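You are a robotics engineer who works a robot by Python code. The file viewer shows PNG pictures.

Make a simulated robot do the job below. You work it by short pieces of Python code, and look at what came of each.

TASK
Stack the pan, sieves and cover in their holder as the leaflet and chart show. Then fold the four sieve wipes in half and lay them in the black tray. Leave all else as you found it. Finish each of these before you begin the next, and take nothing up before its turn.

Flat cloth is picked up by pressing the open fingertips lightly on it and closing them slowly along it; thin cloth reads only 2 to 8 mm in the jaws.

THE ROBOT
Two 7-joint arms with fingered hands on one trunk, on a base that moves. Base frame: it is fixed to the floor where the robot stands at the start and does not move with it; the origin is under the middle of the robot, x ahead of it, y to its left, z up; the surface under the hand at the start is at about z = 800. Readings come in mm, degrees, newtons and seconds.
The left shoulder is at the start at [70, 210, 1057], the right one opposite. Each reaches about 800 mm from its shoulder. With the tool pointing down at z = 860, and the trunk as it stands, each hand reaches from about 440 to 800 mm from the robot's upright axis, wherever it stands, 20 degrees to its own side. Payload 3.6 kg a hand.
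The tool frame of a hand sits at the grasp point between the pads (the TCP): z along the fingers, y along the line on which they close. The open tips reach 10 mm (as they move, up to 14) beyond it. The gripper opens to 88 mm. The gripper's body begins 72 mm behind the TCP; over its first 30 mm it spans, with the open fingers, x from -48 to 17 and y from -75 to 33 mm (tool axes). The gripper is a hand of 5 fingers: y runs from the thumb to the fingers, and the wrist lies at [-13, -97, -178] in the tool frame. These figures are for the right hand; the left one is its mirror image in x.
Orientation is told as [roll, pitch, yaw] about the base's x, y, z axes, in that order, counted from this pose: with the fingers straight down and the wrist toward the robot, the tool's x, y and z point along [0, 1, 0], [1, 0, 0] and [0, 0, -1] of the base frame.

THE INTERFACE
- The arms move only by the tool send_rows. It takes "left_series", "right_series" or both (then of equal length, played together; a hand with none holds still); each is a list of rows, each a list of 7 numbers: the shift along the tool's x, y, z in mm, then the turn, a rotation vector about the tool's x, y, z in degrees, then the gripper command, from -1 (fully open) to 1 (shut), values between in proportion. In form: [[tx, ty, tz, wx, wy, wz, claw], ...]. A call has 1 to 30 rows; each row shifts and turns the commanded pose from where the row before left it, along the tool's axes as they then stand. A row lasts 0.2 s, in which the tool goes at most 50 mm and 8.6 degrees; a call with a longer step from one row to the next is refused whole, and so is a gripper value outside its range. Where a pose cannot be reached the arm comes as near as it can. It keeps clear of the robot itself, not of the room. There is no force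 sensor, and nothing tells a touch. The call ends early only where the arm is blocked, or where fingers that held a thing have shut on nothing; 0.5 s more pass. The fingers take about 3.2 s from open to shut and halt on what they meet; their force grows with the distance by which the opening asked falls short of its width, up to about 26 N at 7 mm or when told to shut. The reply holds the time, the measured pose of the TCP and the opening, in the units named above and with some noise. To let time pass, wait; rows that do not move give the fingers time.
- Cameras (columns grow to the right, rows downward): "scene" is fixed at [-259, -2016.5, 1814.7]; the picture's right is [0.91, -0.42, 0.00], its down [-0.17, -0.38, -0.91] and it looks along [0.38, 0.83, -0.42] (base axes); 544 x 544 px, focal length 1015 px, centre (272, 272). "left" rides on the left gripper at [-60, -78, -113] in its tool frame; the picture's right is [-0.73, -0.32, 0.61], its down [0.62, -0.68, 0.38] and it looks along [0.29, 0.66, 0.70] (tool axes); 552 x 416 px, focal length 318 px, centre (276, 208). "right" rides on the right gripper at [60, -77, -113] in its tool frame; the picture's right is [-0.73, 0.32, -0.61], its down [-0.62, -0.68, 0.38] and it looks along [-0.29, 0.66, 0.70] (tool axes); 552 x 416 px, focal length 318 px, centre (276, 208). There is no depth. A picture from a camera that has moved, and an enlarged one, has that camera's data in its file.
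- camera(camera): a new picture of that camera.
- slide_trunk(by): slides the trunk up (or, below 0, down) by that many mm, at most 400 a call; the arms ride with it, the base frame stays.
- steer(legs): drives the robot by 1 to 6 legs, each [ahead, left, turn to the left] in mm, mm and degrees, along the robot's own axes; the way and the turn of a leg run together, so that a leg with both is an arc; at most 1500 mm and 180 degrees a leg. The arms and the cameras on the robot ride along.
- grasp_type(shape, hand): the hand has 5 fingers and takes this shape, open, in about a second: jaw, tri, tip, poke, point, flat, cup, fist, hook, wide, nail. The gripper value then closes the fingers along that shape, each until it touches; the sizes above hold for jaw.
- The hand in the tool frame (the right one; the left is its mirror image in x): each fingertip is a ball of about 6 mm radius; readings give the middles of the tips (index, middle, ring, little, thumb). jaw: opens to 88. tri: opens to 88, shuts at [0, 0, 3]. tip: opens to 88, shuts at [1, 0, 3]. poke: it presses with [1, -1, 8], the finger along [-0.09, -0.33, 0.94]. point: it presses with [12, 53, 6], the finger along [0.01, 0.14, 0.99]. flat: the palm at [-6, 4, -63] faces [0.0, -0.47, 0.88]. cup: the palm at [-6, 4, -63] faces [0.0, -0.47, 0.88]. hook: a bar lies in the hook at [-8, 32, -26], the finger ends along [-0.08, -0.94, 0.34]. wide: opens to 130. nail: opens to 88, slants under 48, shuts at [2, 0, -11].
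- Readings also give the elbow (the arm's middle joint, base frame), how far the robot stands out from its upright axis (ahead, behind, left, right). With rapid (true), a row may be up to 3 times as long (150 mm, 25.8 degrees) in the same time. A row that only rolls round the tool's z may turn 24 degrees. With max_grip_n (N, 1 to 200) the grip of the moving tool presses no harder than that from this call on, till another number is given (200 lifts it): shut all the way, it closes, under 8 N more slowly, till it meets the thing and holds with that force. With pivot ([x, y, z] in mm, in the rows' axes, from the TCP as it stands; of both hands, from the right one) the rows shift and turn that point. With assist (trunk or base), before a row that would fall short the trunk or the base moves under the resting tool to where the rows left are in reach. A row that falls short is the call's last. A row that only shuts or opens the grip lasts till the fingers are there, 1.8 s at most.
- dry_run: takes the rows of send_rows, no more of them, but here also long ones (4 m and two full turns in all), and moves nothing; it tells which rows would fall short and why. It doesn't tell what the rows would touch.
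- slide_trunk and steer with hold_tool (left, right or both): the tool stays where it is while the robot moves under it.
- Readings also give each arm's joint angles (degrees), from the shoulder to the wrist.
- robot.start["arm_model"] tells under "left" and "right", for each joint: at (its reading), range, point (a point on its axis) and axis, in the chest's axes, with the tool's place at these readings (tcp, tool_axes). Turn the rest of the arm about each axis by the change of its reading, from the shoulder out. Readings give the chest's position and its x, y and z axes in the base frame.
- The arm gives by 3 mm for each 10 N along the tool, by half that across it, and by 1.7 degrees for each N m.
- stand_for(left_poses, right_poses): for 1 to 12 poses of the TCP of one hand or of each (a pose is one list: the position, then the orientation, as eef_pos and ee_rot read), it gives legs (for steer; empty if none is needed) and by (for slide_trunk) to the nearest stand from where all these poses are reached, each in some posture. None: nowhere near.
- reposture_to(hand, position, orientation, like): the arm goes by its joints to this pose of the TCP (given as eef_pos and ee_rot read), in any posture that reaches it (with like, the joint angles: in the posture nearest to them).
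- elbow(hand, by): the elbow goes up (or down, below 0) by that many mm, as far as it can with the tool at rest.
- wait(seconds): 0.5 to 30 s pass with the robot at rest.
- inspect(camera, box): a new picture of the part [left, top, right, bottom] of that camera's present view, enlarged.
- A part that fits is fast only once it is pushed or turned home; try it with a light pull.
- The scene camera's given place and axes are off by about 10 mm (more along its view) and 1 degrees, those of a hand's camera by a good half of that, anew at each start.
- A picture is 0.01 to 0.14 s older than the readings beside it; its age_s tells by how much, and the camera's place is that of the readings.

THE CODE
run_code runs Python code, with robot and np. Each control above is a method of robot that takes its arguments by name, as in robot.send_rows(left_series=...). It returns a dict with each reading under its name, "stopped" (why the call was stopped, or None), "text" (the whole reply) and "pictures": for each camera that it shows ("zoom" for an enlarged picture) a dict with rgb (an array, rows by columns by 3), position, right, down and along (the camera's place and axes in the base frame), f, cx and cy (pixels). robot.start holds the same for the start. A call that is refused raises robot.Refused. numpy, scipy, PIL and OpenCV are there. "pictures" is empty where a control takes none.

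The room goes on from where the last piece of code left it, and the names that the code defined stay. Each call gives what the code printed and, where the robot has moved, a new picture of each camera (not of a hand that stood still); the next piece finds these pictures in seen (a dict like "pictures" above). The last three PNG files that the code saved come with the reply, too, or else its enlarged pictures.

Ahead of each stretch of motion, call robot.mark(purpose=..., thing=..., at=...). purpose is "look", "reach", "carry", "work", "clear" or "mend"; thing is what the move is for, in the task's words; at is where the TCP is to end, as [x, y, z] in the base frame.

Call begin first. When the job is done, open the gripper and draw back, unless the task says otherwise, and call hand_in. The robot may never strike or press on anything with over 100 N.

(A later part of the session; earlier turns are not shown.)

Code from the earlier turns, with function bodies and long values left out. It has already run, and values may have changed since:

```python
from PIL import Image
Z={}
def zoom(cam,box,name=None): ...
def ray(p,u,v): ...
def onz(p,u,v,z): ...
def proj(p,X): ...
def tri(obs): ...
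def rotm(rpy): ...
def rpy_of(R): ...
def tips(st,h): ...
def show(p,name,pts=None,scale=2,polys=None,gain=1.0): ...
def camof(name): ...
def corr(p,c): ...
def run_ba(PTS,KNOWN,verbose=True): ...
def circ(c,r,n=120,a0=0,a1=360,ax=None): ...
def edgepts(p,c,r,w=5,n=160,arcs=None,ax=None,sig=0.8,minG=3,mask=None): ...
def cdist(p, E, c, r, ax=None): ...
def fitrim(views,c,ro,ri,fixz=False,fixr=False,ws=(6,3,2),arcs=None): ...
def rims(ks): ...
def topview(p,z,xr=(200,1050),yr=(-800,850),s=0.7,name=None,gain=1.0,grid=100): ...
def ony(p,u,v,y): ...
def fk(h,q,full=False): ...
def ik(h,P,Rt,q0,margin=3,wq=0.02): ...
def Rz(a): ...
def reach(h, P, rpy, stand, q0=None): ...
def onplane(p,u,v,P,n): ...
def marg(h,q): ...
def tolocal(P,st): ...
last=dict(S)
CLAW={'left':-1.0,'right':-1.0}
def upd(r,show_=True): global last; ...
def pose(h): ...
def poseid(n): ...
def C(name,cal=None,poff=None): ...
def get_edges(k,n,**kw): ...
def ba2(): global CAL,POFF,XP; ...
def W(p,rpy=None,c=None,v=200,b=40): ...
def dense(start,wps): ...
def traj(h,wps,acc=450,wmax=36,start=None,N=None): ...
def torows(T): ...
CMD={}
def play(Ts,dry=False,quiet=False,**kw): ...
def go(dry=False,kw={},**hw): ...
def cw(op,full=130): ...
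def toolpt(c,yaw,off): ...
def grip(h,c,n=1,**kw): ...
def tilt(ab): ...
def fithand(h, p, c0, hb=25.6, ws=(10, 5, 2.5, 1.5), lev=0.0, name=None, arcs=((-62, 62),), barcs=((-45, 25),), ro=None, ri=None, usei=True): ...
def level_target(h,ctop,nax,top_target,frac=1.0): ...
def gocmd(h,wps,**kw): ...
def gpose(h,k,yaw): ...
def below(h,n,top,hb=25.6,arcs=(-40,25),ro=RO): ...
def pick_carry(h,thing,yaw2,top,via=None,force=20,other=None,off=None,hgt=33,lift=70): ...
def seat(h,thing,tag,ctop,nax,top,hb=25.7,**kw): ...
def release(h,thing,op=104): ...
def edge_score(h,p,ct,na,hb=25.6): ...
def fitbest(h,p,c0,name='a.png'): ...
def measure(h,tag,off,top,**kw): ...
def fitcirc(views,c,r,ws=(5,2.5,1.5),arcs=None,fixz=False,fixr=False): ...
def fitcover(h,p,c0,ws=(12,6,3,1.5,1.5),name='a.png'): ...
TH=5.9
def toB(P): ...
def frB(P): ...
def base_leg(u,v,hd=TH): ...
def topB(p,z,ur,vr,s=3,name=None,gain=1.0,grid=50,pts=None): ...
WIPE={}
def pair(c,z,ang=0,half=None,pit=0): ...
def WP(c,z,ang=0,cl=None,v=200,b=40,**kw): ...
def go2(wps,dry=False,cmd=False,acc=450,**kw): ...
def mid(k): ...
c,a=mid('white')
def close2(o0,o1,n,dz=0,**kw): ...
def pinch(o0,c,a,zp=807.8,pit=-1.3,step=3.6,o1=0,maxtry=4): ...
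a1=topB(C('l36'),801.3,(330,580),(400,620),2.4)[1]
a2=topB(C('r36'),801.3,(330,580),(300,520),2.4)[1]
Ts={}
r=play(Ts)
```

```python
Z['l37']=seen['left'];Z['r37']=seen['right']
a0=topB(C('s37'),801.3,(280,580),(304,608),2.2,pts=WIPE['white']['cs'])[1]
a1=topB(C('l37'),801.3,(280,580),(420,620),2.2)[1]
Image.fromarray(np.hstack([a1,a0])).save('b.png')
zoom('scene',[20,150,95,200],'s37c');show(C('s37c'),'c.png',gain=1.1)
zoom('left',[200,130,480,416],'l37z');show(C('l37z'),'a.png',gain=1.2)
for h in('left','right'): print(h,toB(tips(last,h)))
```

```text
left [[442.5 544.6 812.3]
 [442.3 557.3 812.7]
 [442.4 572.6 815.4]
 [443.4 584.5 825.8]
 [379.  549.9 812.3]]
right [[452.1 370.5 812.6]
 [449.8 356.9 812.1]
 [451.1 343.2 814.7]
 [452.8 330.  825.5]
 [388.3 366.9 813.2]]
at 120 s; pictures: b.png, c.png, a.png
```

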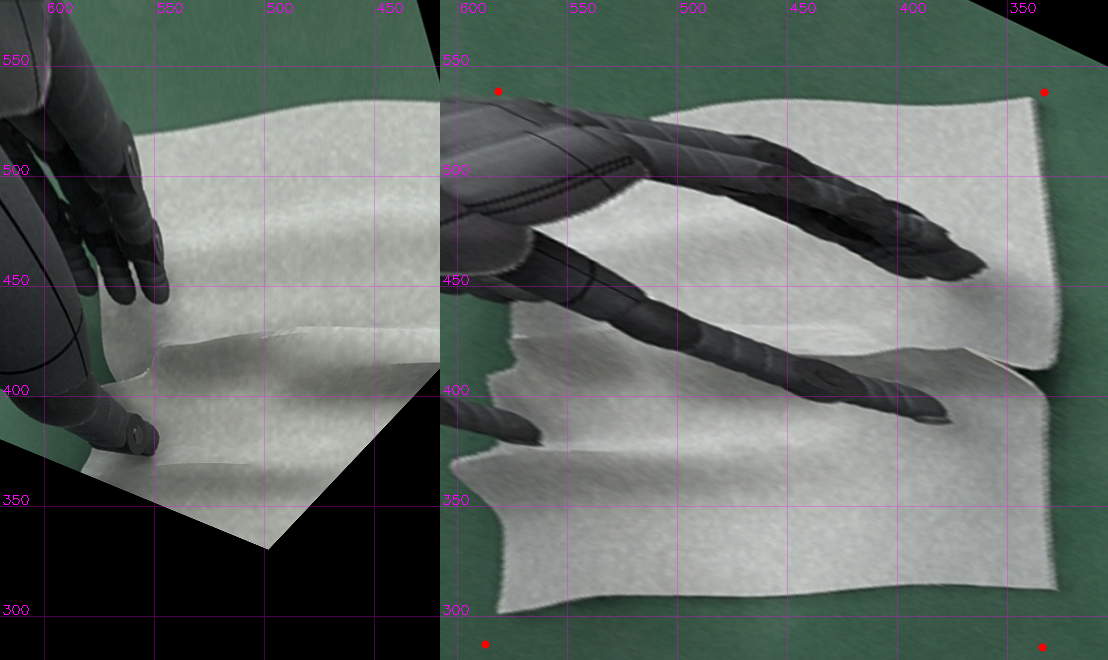

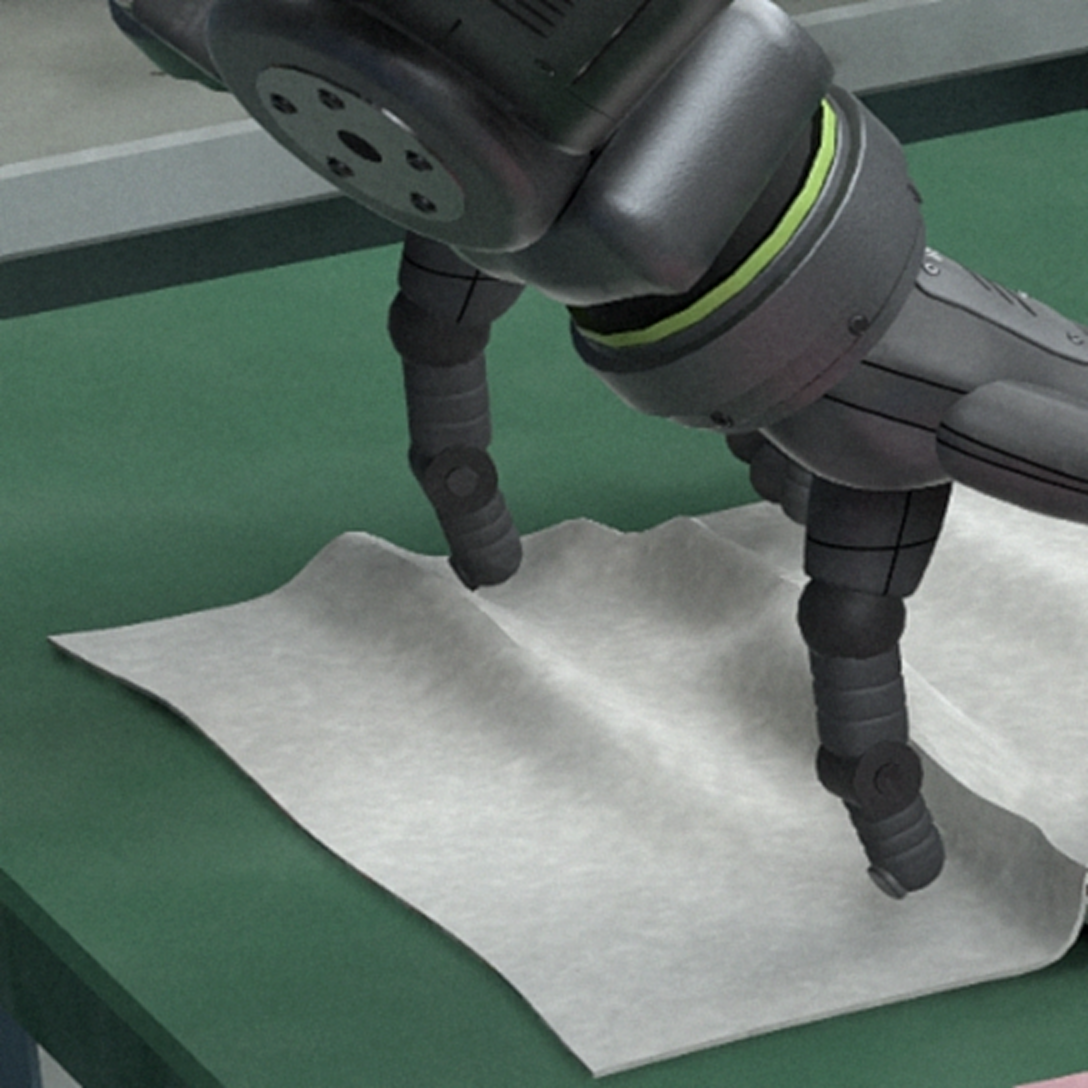

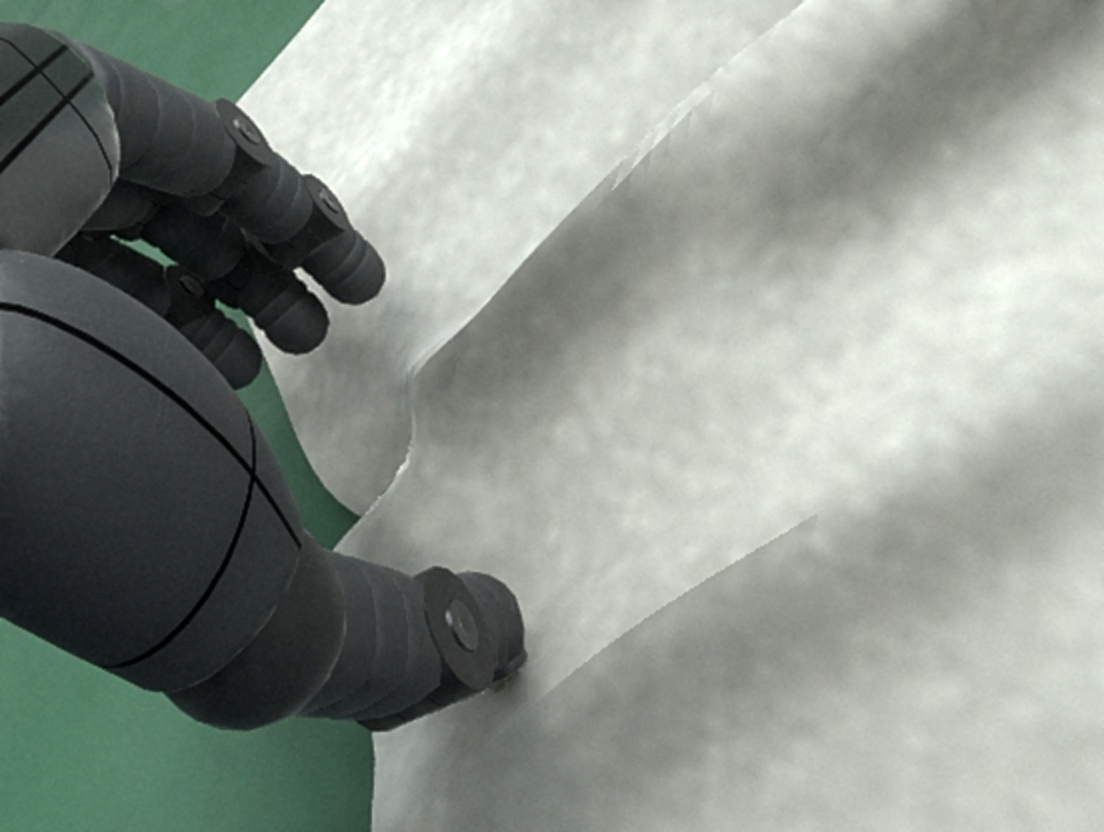

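```python
def pinch_at(tg,o0,o1=0,step=3.6,maxtry=4,pre=2):
    for t in range(maxtry):
        n=max(int(np.ceil((o0-o1)/step)),1);Ts={}
        far=max(np.linalg.norm(CMD[h][0]-tg[h][0]) for h in tg)
        for h in('left','right'):
            P,R=CMD[h];m=0 if far<.3 else (1 if far<6 else pre)
            Ts[h]=[(P,R,cw(o0))]+[(P+(tg[h][0]-P)*(i/m),tg[h][1],cw(o0)) for i in range(1,m+1)]+[(tg[h][0],tg[h][1],cw(o0+(o1-o0)*i/n)) for i in range(1,n+1)]
        rows={h:torows(T) for h,T in Ts.items()}
        r=upd(robot.send_rows(left_series=rows['left'],right_series=rows['right'],max_grip_n=26),False)
        print('t',r['time'],'stopped',r['stopped'],[ (r[h+'_width'],toB(r[h+'_eef_pos']).round(1).tolist(),r[h+'_ee_rot']) for h in('left','right')])
        if not r['stopped']:
            for h in tg: CMD[h]=tg[h];CLAW[h]=cw(o1)
            break
        for h in tg: CMD[h]=pose(h)
        o0=max(min(r['left_width'],r['right_width']),o1+1)
        for h in tg: CLAW[h]=cw(o0)
    for h in('left','right'): print(h,r[h+'_fingertips'])
    return r
R2=Rz(TH+a)@rotm([0,-0.8,0])
for h in('left','right'): CMD[h]=pose(h)
tg={'left':(frB([410.5,549.5,805.5]),R2),'right':(frB([422.5,366,805.5]),R2)}
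r=pinch_at(tg,50,o1=24,pre=3,maxtry=2)
def look_white(tag):
    zoom('scene',[10,125,150,265],'s'+tag);show(C('s'+tag),'a.png',gain=1.2)
    Z['l'+tag]=robot.camera(camera='left')['pictures']['left']
    a0=topB(C('s'+tag),801.3,(280,580),(304,608),2.2)[1]
    a1=topB(C('l'+tag),801.3,(280,580),(420,620),2.2)[1]
    Image.fromarray(np.hstack([a1,a0])).save('b.png')
    for h in('left','right'): print(h,toB(tips(last,h))[[0,1,4]].tolist())
look_white('38')
```

```text
t 126.4 stopped None [(23.2, [412.4, 549.1, 808.7], [-0.1, -1.3, 5.3]), (16.8, [424.4, 366.3, 808.8], [-0.3, -1.1, 5.2])]
left [[-3.8, 14.1, 2.0], [9.3, 20.9, 2.2], [22.5, 14.1, 0.0], [36.5, 17.1, -10.1], [-0.2, -4.8, -0.7]]
right [[5.2, 13.3, 1.7], [-9.8, 12.9, 2.4], [-23.3, 9.6, 0.1], [-35.2, 12.6, -10.5], [0.8, -5.7, -0.3]]
left [[426.530534105438, 545.1627145892502, 807.027039770832], [433.47064350539404, 558.190384559172, 806.9585075051373], [407.6130727261659, 548.9657295860424, 809.2912685353173]]
right [[437.79571896879446, 371.3427979052296, 807.3284405778788], [437.22445463102497, 356.3451982077701, 806.6994251796935], [418.70817828694766, 367.1862124400721, 808.9863271812649]]
at 127 s; pictures: scene, right, left, a.png, b.png
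```

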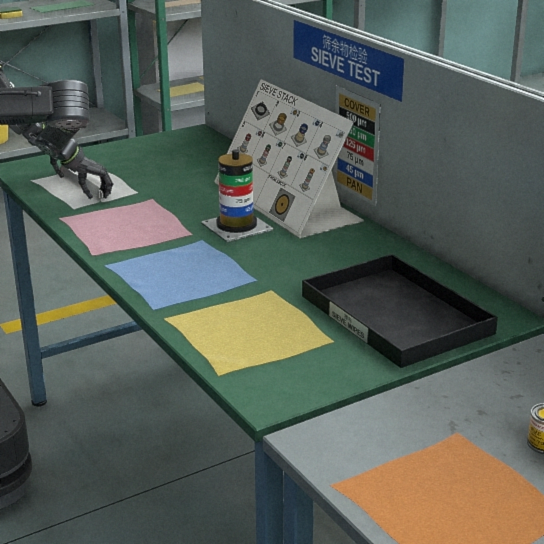

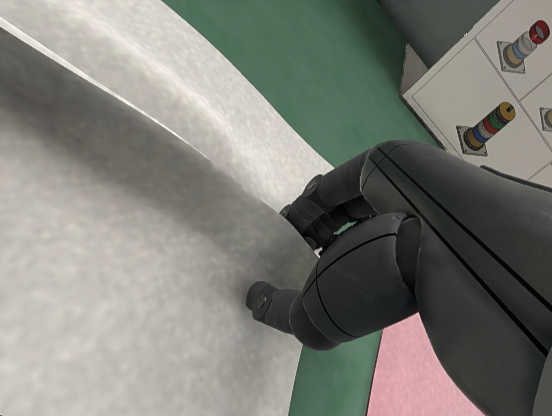

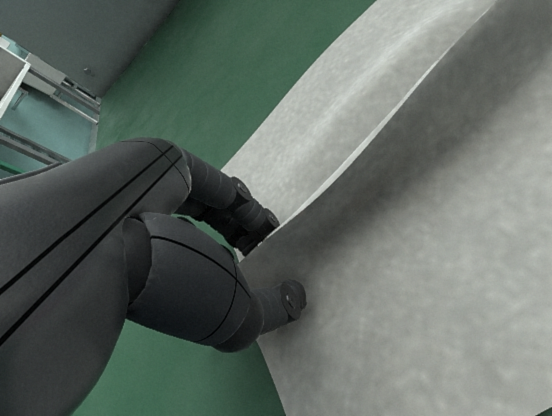

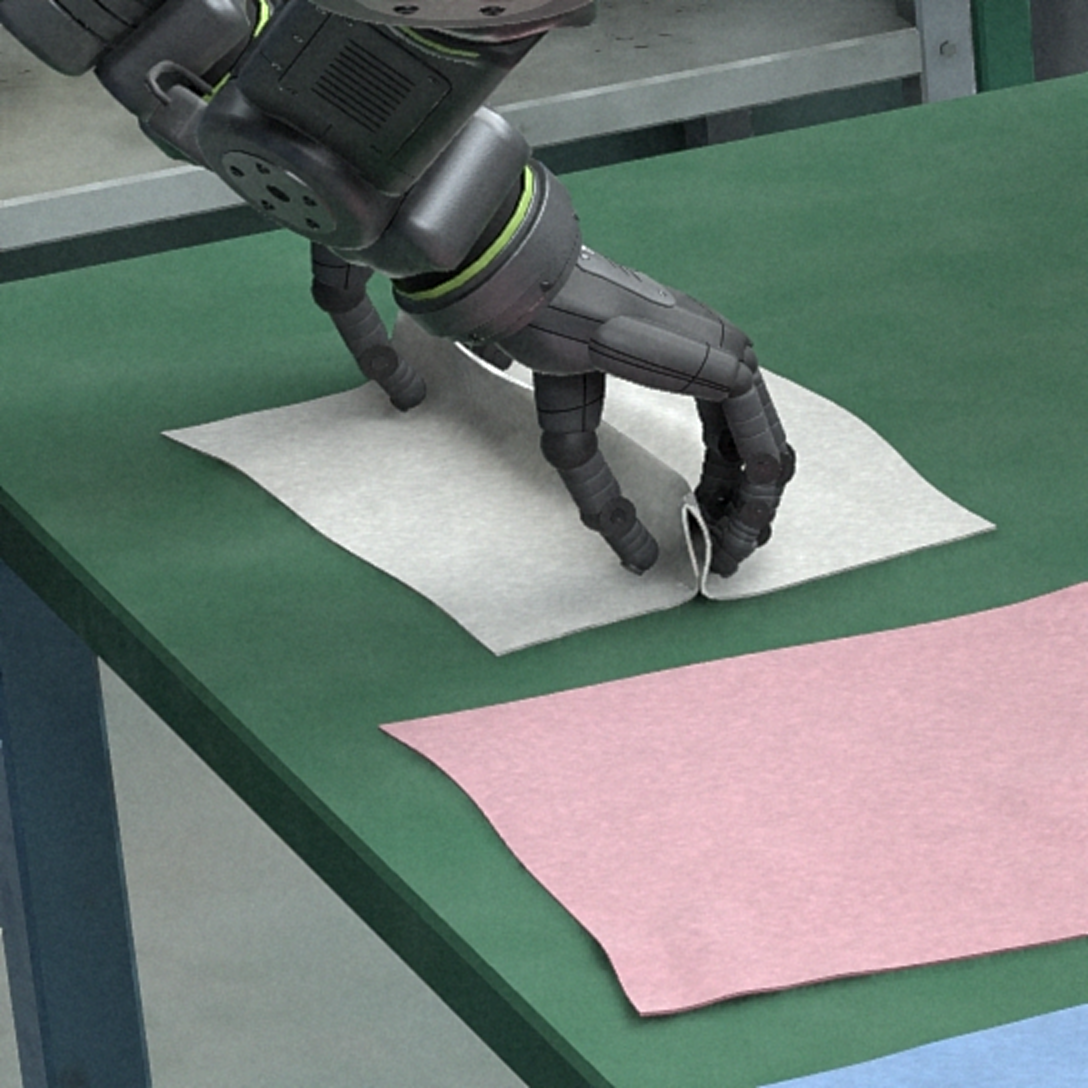

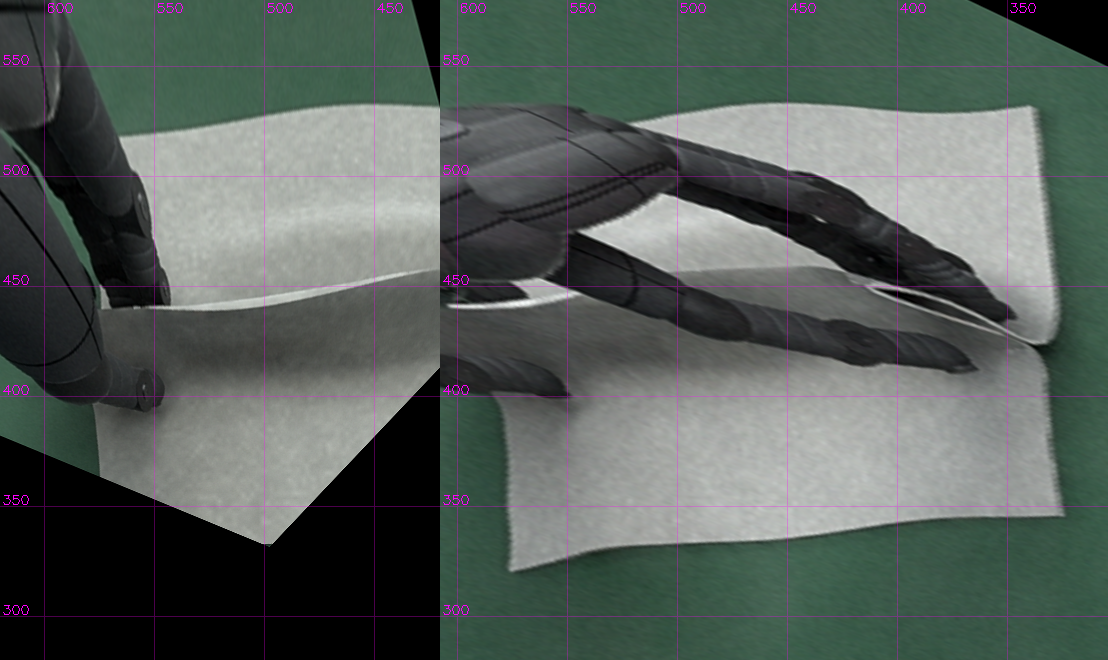

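```python
robot.mark(purpose='work',thing='white sieve wipe',at=frB([418,457,809]).tolist())
tg={'left':(frB([414,549.5,808.5]),R2),'right':(frB([425,366,808.5]),R2)}
r=pinch_at(tg,22,o1=0,step=4.5,maxtry=2)
r=upd(robot.send_rows(left_series=[[0,0,0,0,0,0,1]],right_series=[[0,0,0,0,0,0,1]]))
for h in('left','right'): print(r[h+'_fingertips'])
look_white('39')
zoom('scene',[62,168,122,228],'s39b');show(C('s39b'),'c.png',gain=1.2)
```

```text
t 129.1 stopped None [(10.4, [414.2, 548.6, 810.6], [-0.2, -1.1, 5.2]), (5.6, [424.6, 367.2, 810.0], [-0.3, -0.8, 5.4])]
left [[-2.0, 11.5, 3.4], [9.9, 13.9, 1.4], [23.2, 9.3, 1.3], [35.9, 9.8, -10.5], [1.9, 1.6, -1.9]]
right [[5.4, 11.1, 2.7], [-9.5, 5.9, 1.0], [-23.1, 4.8, -0.2], [-35.9, 6.2, -9.9], [-0.6, 1.9, -2.4]]
t 129.8 stopped None
  left [355.4, 588.3, 810.8] [-0.1, -1.1, 5.3] w 9.6 q [86.8, 35.7, -117.0, 116.8, 31.8, -67.7, 101.7]
  right [384.9, 407.3, 810.1] [-0.3, -0.9, 5.2] w 4.4 q [94.1, 29.4, -125.4, 113.7, 35.7, -64.1, 108.8]
  base [-119.2, 443.4, 6.1] chest [-114.2, 442.8, 1142.8]
[[-1.0, 12.4, 2.5], [9.5, 13.7, 3.3], [23.2, 9.3, 1.3], [35.9, 9.8, -10.5], [1.9, 1.6, -1.9]]
[[6.3, 11.2, 2.7], [-10.1, 5.7, 2.5], [-23.2, 2.7, 0.0], [-36.2, 4.9, -9.4], [2.4, 1.7, -1.8]]
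left [[426.4247055885789, 547.5165645875253, 808.5402578191901], [427.8500425725195, 558.0008013685882, 807.7470405722653], [415.57336967973265, 550.5380381317055, 812.7270473547653]]
right [[436.0460145084561, 371.7255794597309, 807.5433095498915], [430.3422703027641, 355.3953153742107, 807.7427511032508], [426.4295401979616, 367.96639868295296, 811.9138909440659]]
at 130 s; pictures: scene, right, left, a.png, b.png, c.png
```

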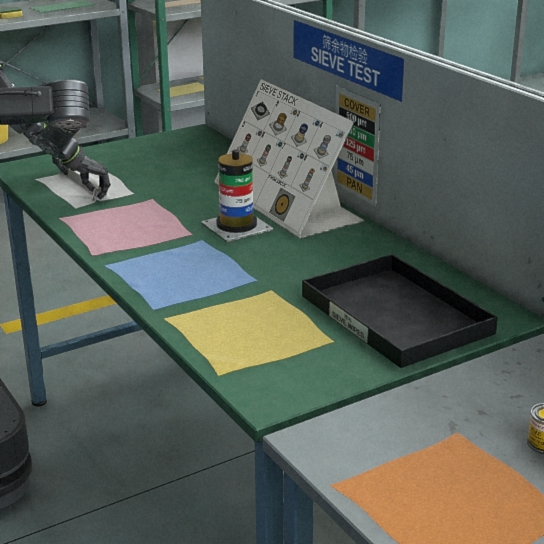

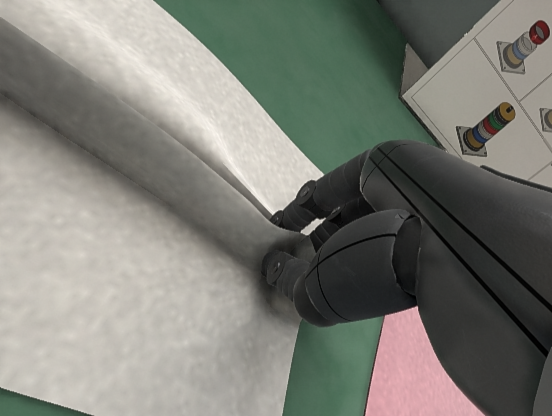

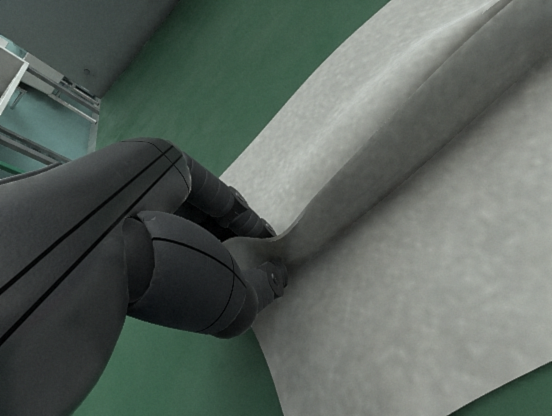

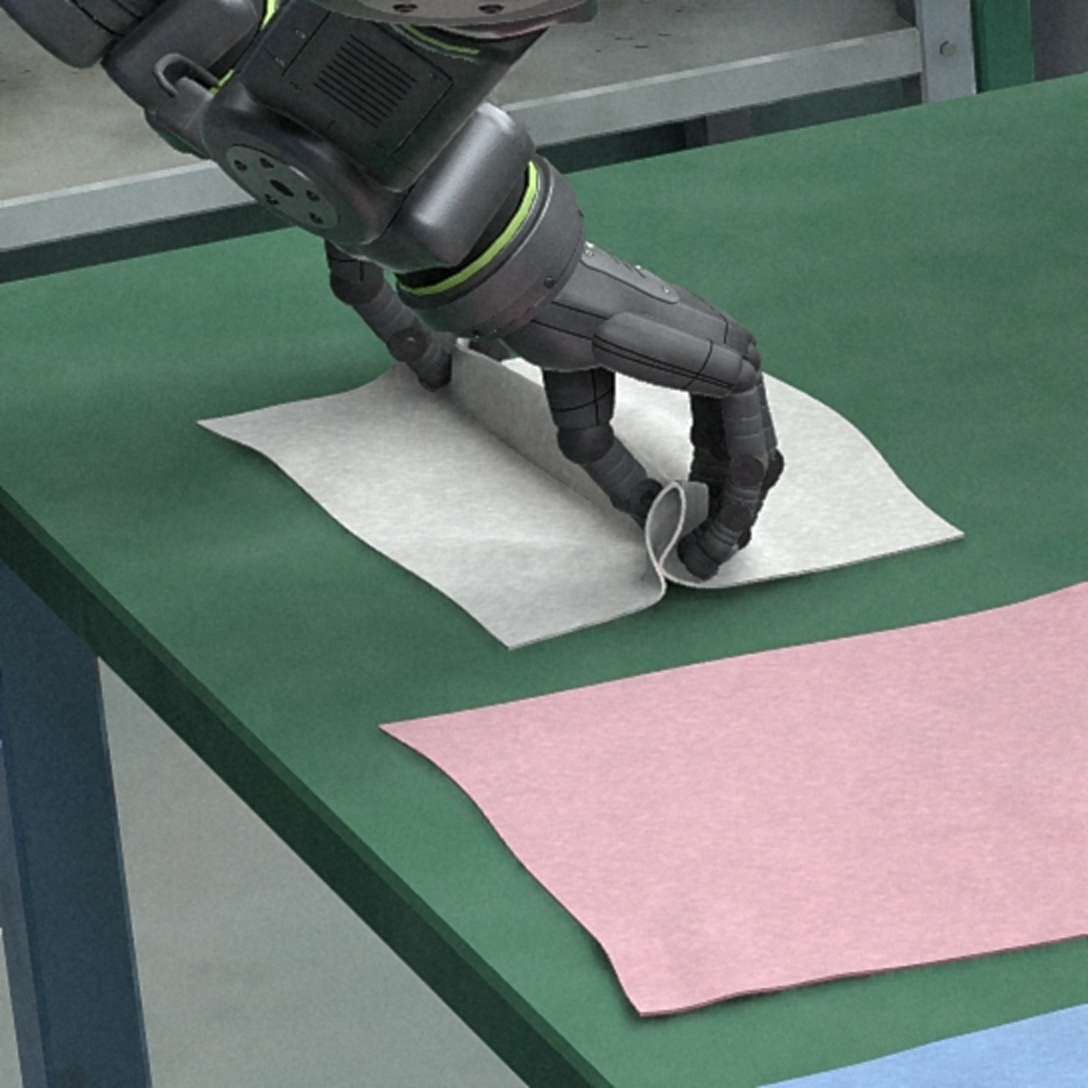

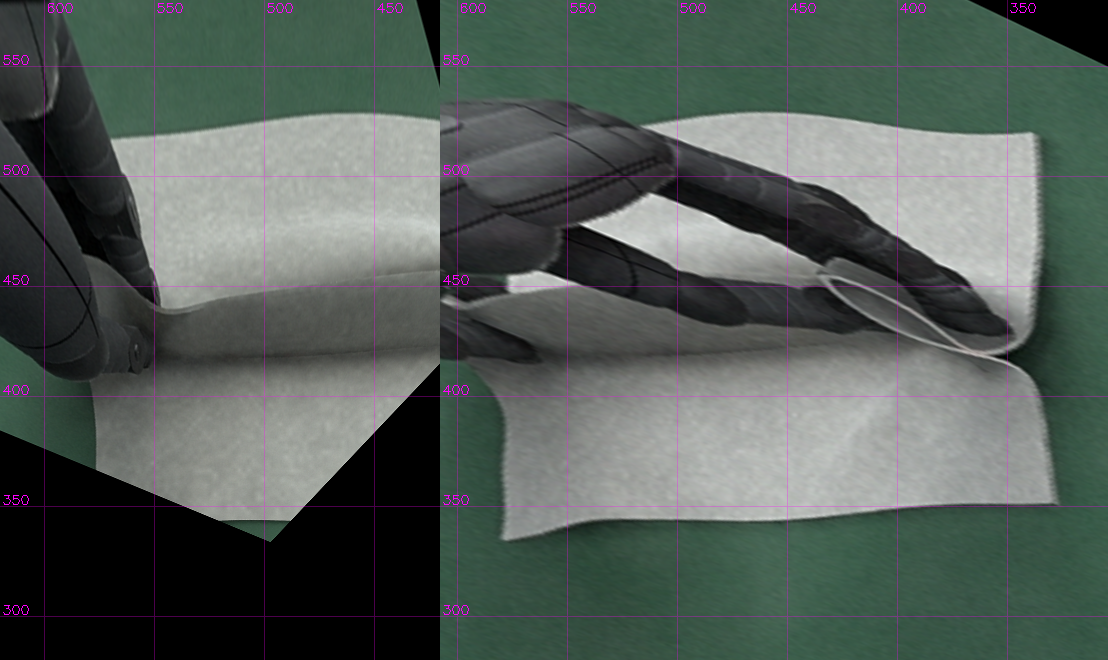

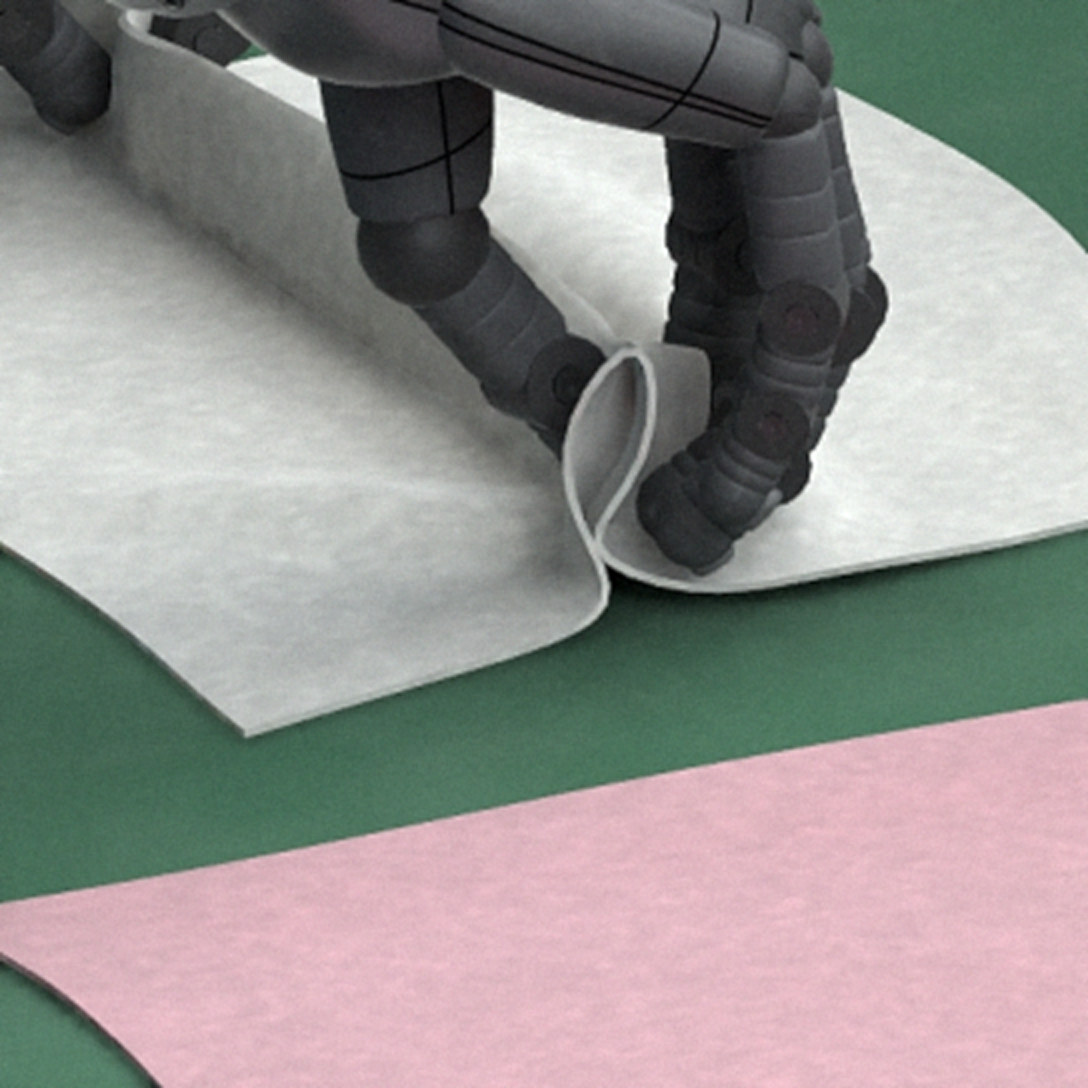

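```python
robot.mark(purpose='work',thing='white sieve wipe',at=frB([420,457.5,965]).tolist())
wps=[WP([420,457.7],850,0,1,70,10,half=91.5),WP([420,457.7],965,0,1,110,half=91.5)]
r=go2(wps,cmd=True,acc=250)
for h in('left','right'): print(r[h+'_fingertips'])
zoom('scene',[20,70,150,215],'s40');show(C('s40'),'a.png',gain=1.2)
```

```text
t 132.5 stopped None
  left [361.6, 589.5, 965.1] [-0.4, -0.2, 5.9] w 8.0 q [112.5, 37.9, -115.0, 123.2, 59.8, -69.2, 93.6]
  right [380.3, 408.6, 965.5] [-0.4, 0.0, 5.7] w 1.0 q [115.2, 34.4, -117.7, 122.3, 61.4, -68.1, 96.2]
  base [-119.2, 443.5, 6.1] chest [-113.4, 443.2, 1143.1]
[[-4.6, 12.5, 3.7], [10.0, 12.8, 3.3], [23.7, 6.5, 0.5], [36.9, 8.8, -9.5], [1.7, 3.4, -2.0]]
[[7.4, 9.9, 4.5], [-9.8, 5.3, 1.6], [-22.9, 0.6, -0.4], [-36.4, 3.7, -10.3], [0.0, 2.6, -1.2]]
at 133 s; pictures: scene, right, left, a.png
```

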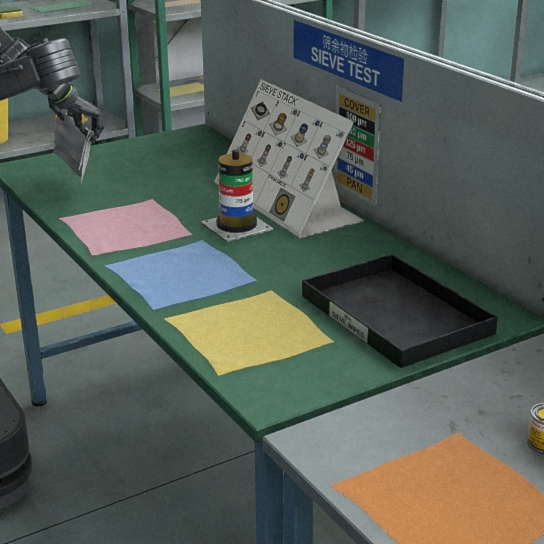

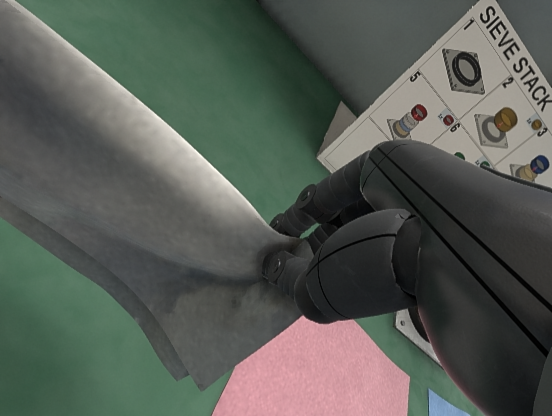

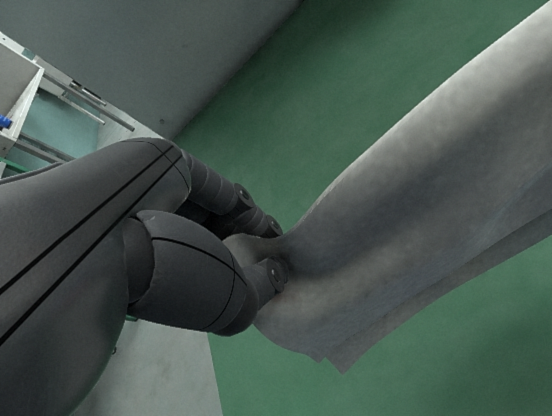

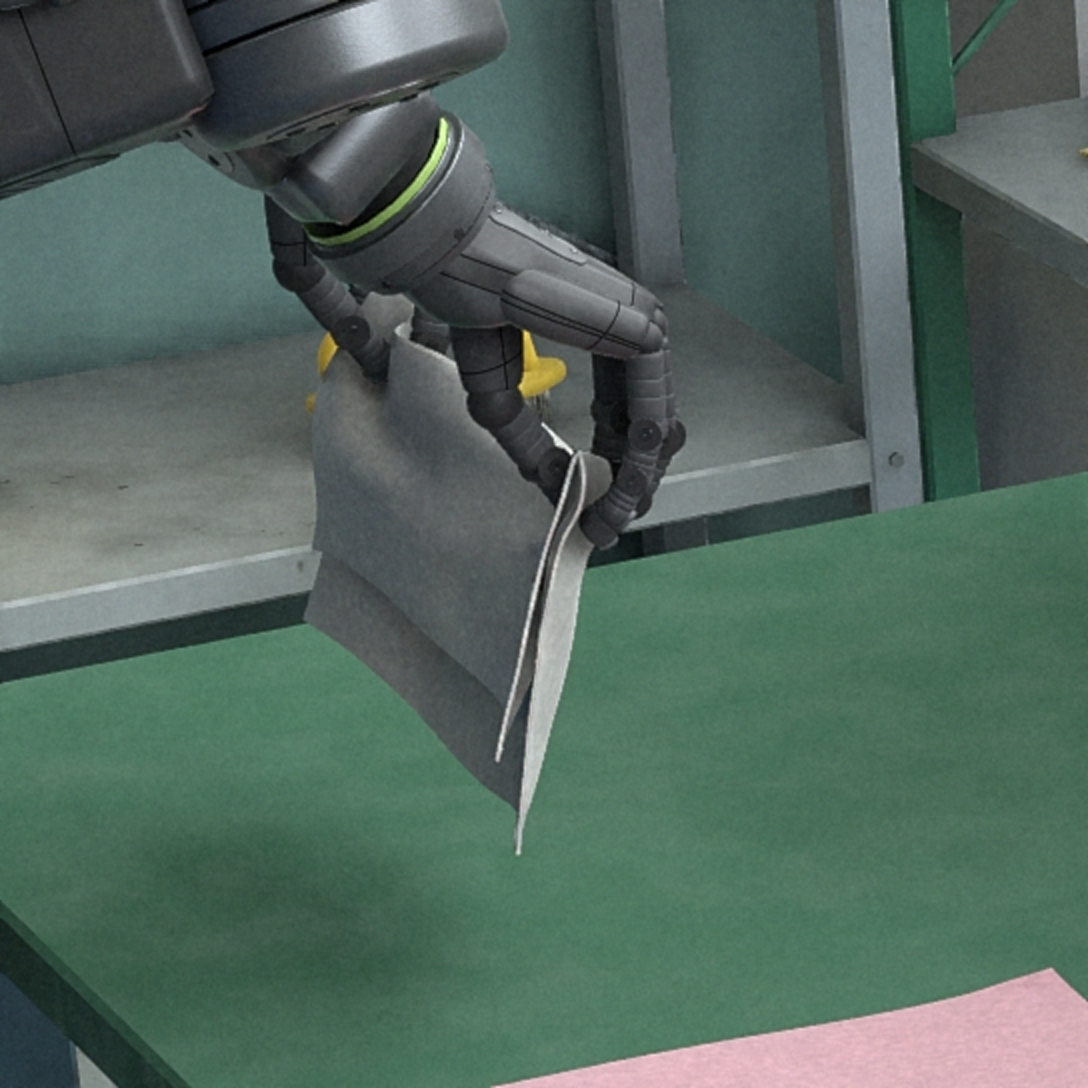

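```python
Z['l40']=seen['left'];Z['r40']=seen['right']
for nm,o in {'near R':[('s40',249.5,381),('r40',177,380)],'near R alt':[('s40',249.5,381),('r40',200,391)],'far R':[('s40',259,427),('r40',177,380)],'far R alt':[('s40',259,427),('r40',200,391)],
 'near L':[('s40',156,274),('l40',318,362)],'far L':[('s40',152,310),('l40',343,374)]}.items():
    X,e=tri([(C(n),u,v) for n,u,v in o]);print(nm,toB(X),e)
zoom('right',[60,220,340,416],'r40z');show(C('r40z'),'a.png',gain=1.6)
zoom('left',[220,200,500,400],'l40z');show(C('l40z'),'b.png',gain=1.6)
# base extent
for z in (0,30,60): print('base front',z,toB(onz(C('s33'),32,470,z+60)),toB(onz(C('s33'),28,490,z)))
print(toB([*last['robot x, y, heading'][:2],0]))
```

```text
near R [377.5 356.4 886.4] [2.7 2.7]
near R alt [375.4 343.9 891.7] [0.4 0.4]
far R [380.  346.2 856.6] [0.1 0.1]
far R alt [377.5 331.9 863. ] [2.5 2.5]
near L [401.1 585.6 891.3] [0.5 0.5]
far L [394.9 585.2 864.8] [0.3 0.3]
base front 0 [145.2 320.1  60. ] [125.6 317.7   0. ]
base front 30 [134.7 281.   90. ] [115.8 279.9  30. ]
base front 60 [124.3 241.9 120. ] [106.  242.1  60. ]
[-73.  453.4   0. ]
at 133 s; pictures: a.png, b.png
```

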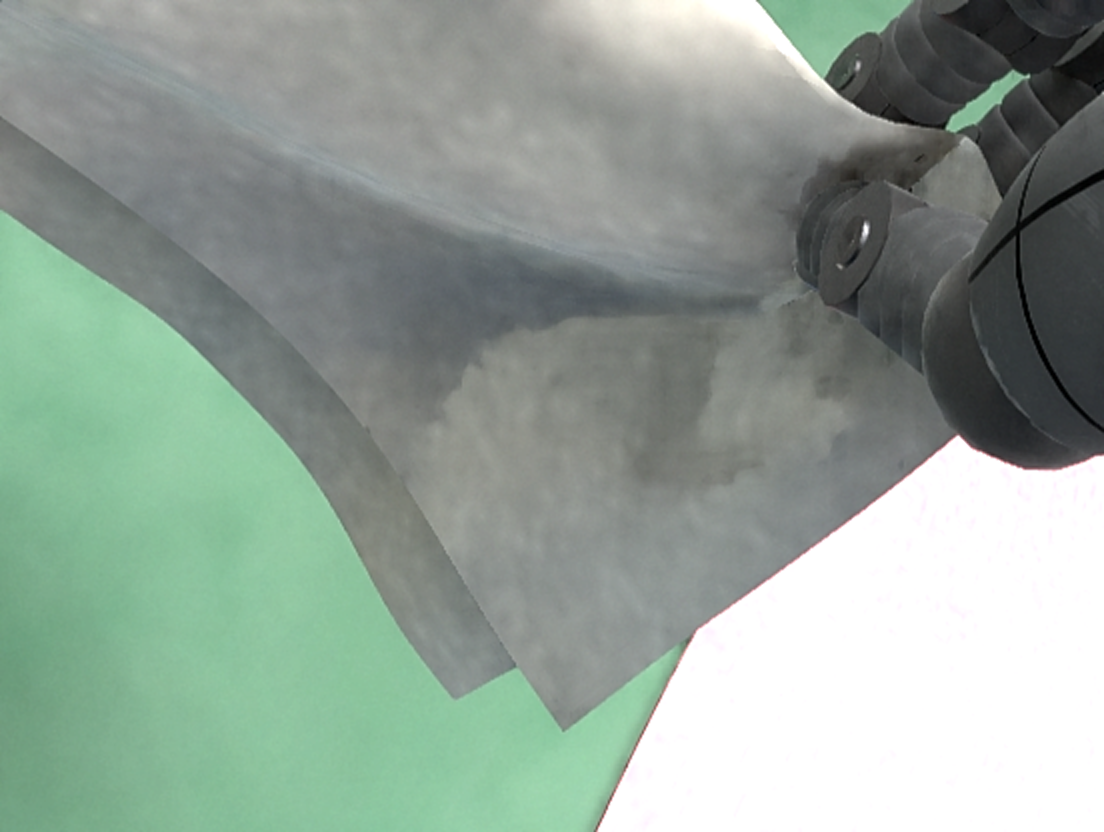

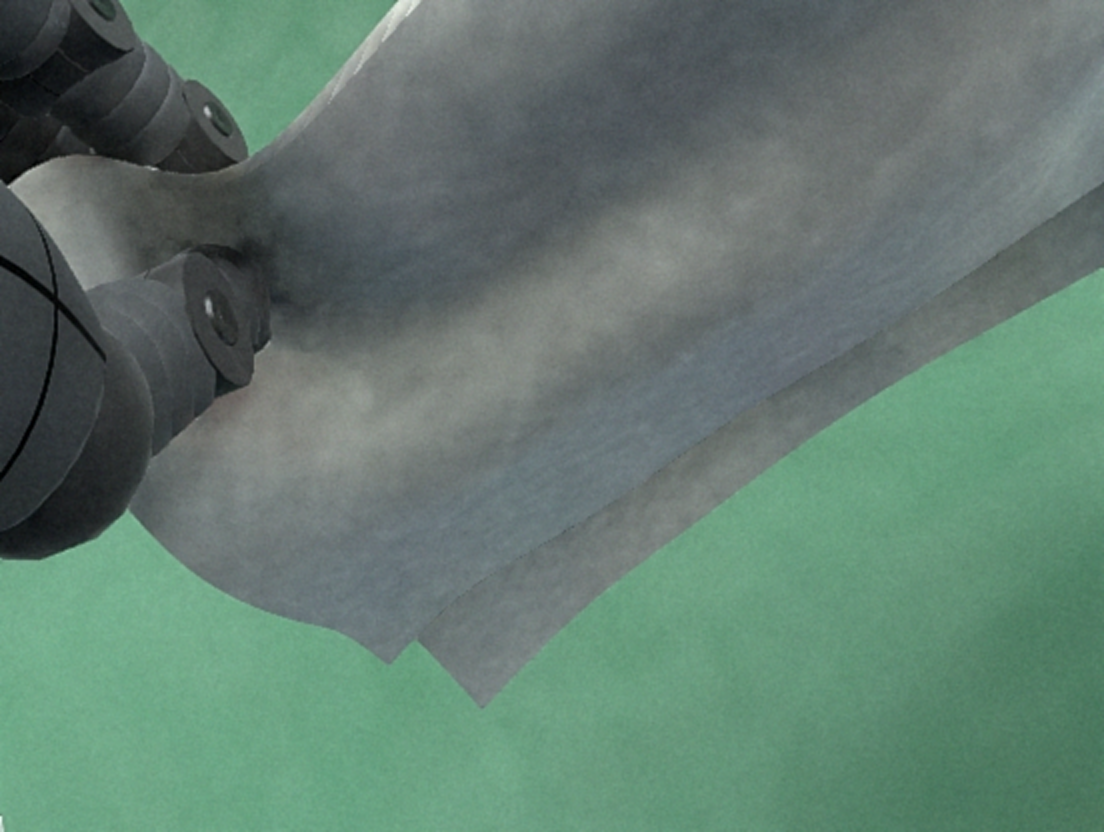

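```python
robot.mark(purpose='carry',thing='white sieve wipe',at=frB([755,-555,815]).tolist())
r=upd(robot.steer(legs=[base_leg(35,-545)]))
print(toB([*last['robot x, y, heading'][:2],0]))
for h in('left','right'): print(h,toB(r[h+'_eef_pos']),r[h+'_fingertips'])
```

```text
t 138.7 stopped None
  left [573.8, -388.6, 965.0] [-0.3, -0.1, 6.1] w 8.0 q [112.5, 37.9, -115.0, 123.2, 59.9, -69.2, 93.5]
  right [593.2, -570.0, 965.7] [-0.4, 0.0, 5.9] w 0.8 q [115.3, 34.5, -117.7, 122.4, 61.4, -68.1, 96.2]
  base [96.8, -541.0, 6.1] chest [99.6, -536.7, 1143.1]
[  40.7 -548.1    0. ]
left [ 530.8 -445.5  965. ] [[-4.6, 12.5, 3.7], [10.0, 12.8, 3.3], [23.7, 6.5, 0.5], [36.9, 8.8, -9.5], [1.7, 3.4, -2.0]]
right [ 531.5 -628.   965.7] [[7.4, 9.9, 4.5], [-9.8, 5.3, 1.6], [-22.9, 0.6, -0.4], [-36.4, 3.7, -10.3], [0.0, 2.6, -1.2]]
at 139 s; pictures: scene, right, left
```

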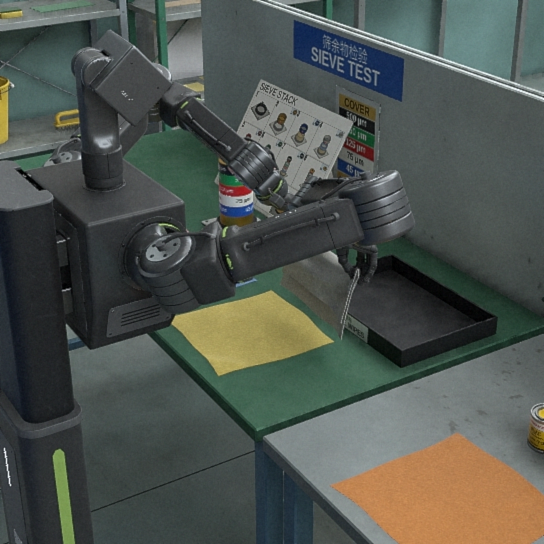

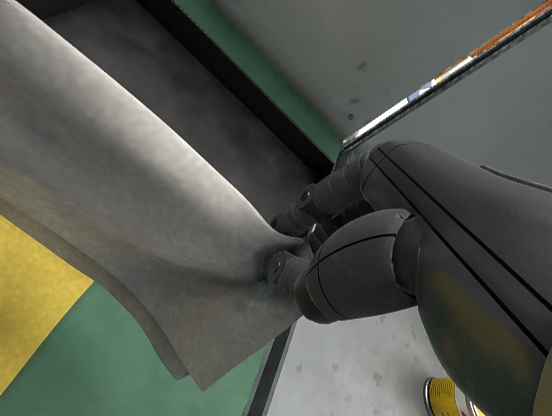

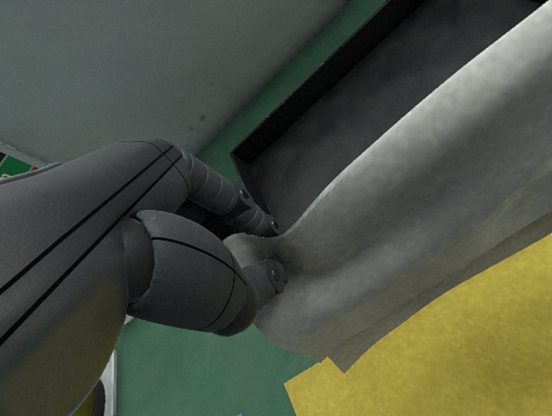

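```python
X,e=tri([(C('r_siev'),468.5,223.5),(C('s_tray'),253,123)]);print('floor corner',toB(X),e)
VT=-555
wps=[WP([660,VT],955,0,1,150,30,half=91.5),WP([685,VT],906,0,1,90,15,half=91.5),WP([724,VT],862,0,1,70,half=91.5)]
go2(wps+[WP([757,VT],817,0,1,60,half=91.5)],dry=True)
robot.mark(purpose='carry',thing='white sieve wipe',at=frB([757,VT,817]).tolist())
r=go2(wps,acc=250)
zoom('scene',[290,215,510,435],'s42');show(C('s42'),'a.png',gain=1.4)
```

```text
floor corner [ 812.4 -393.5  808.1] [0.6 0.6]
dry 18 every row is in reach
left fingertips at the last pose, as now bent (base frame): [[813.0, -387.0, 814.0], [813.0, -372.0, 814.0], [806.0, -360.0, 817.0], [806.0, -347.0, 827.0], [804.0, -382.0, 819.0]]
right fingertips at the last pose, as now bent (base frame): [[829.0, -558.0, 813.0], [826.0, -575.0, 815.0], [823.0, -588.0, 817.0], [827.0, -601.0, 827.0], [823.0, -564.0, 818.0]]
t 142.3 stopped None
  left [768.7, -388.0, 862.0] [0.1, -0.1, 5.9] w 8.0 q [92.3, 15.4, -115.7, 64.5, 66.9, -46.8, 66.1]
  right [786.4, -569.1, 862.1] [-0.2, -0.1, 6.0] w 0.8 q [93.9, 19.3, -117.9, 67.7, 67.3, -45.2, 66.3]
  base [96.8, -540.9, 6.1] chest [100.9, -537.6, 1142.2]
at 142 s; pictures: scene, right, left, a.png
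```

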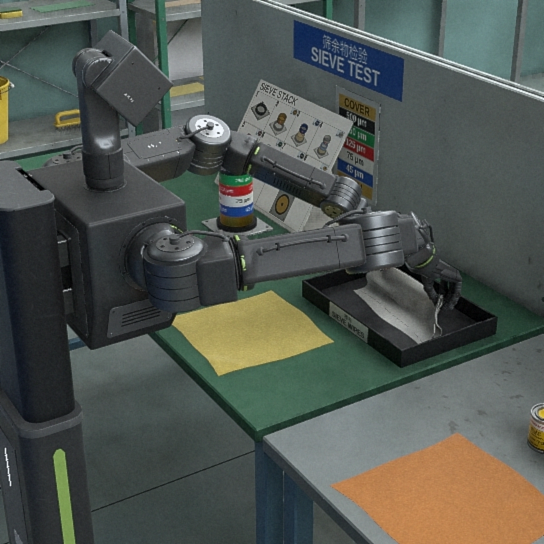

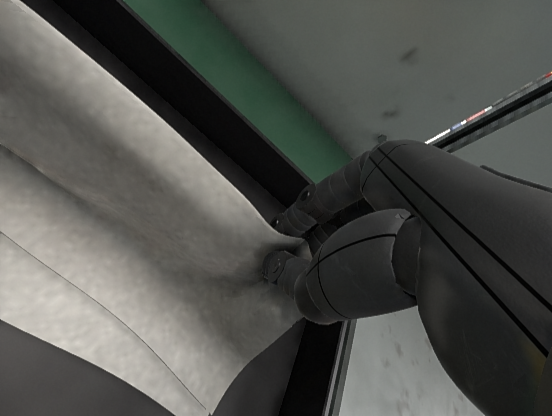

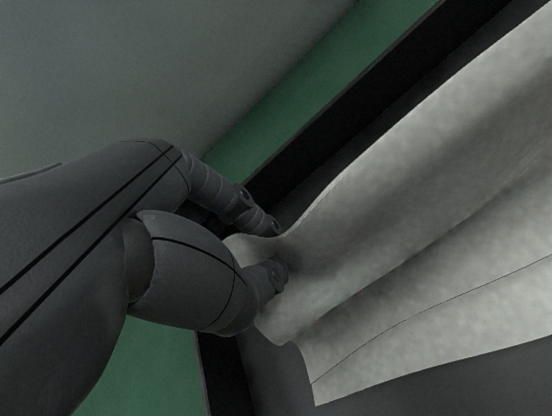

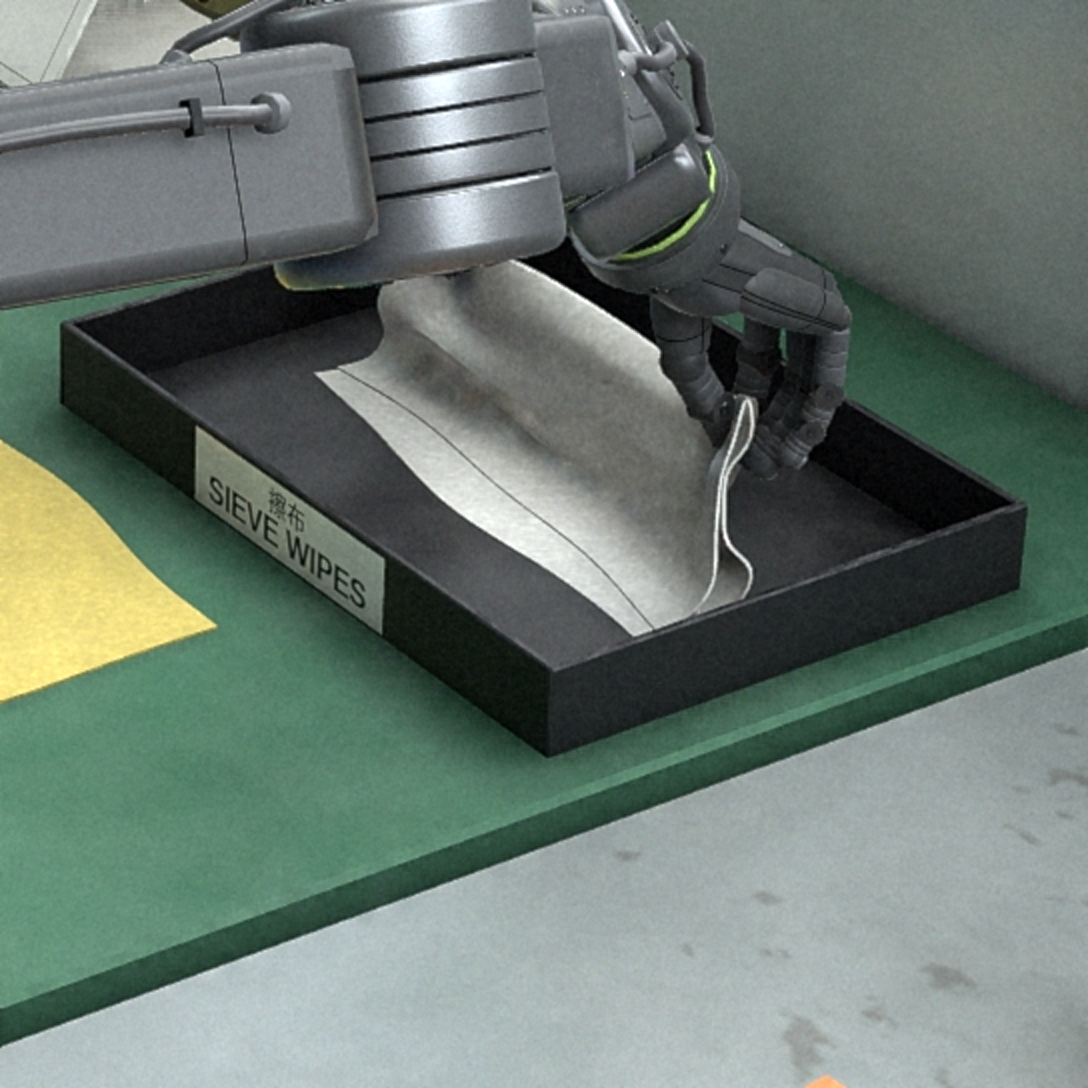

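```python
Z['l42']=seen['left'];Z['r42']=seen['right']
def trayviews(tag,z,names,ur=(590,830),vr=(-720,-380),s=2.2,gain=1.3,name='b.png'):
    ims=[topB(C(n),z,ur,vr,s,gain=gain,grid=25 if s>2.5 else 50)[1] for n in names]
    Image.fromarray(np.vstack(ims)).save(name)
def merged(ln,rn,z,ur=(590,830),vr=(-720,-380),s=3,gain=1.3,split=-555):
    A=topB(C(ln),z,ur,vr,s,gain=gain,grid=25)[1];B=topB(C(rn),z,ur,vr,s,gain=gain,grid=25)[1]
    k=int((vr[1]-split)*s);A[:,k:]=B[:,k:];return A
for o in ([('s42',158,187),('l42',315,405)],[('s42',169,185),('l42',311,384)]):
    X,e=tri([(C(n),u,v) for n,u,v in o]);print(toB(X),e)
Image.fromarray(merged('l42','r42',808)).save('b.png')
zoom('scene',[395,275,475,355],'s42b');show(C('s42b'),'c.png',gain=1.4)
topB(C('s42'),808,(590,830),(-720,-380),3,name='a.png',gain=1.3,grid=25);
```

```text
[ 684.2 -425.3  805.4] [0.1 0.1]
[ 693.7 -428.   805.8] [0.2 0.2]
at 142 s; pictures: b.png, c.png, a.png
```

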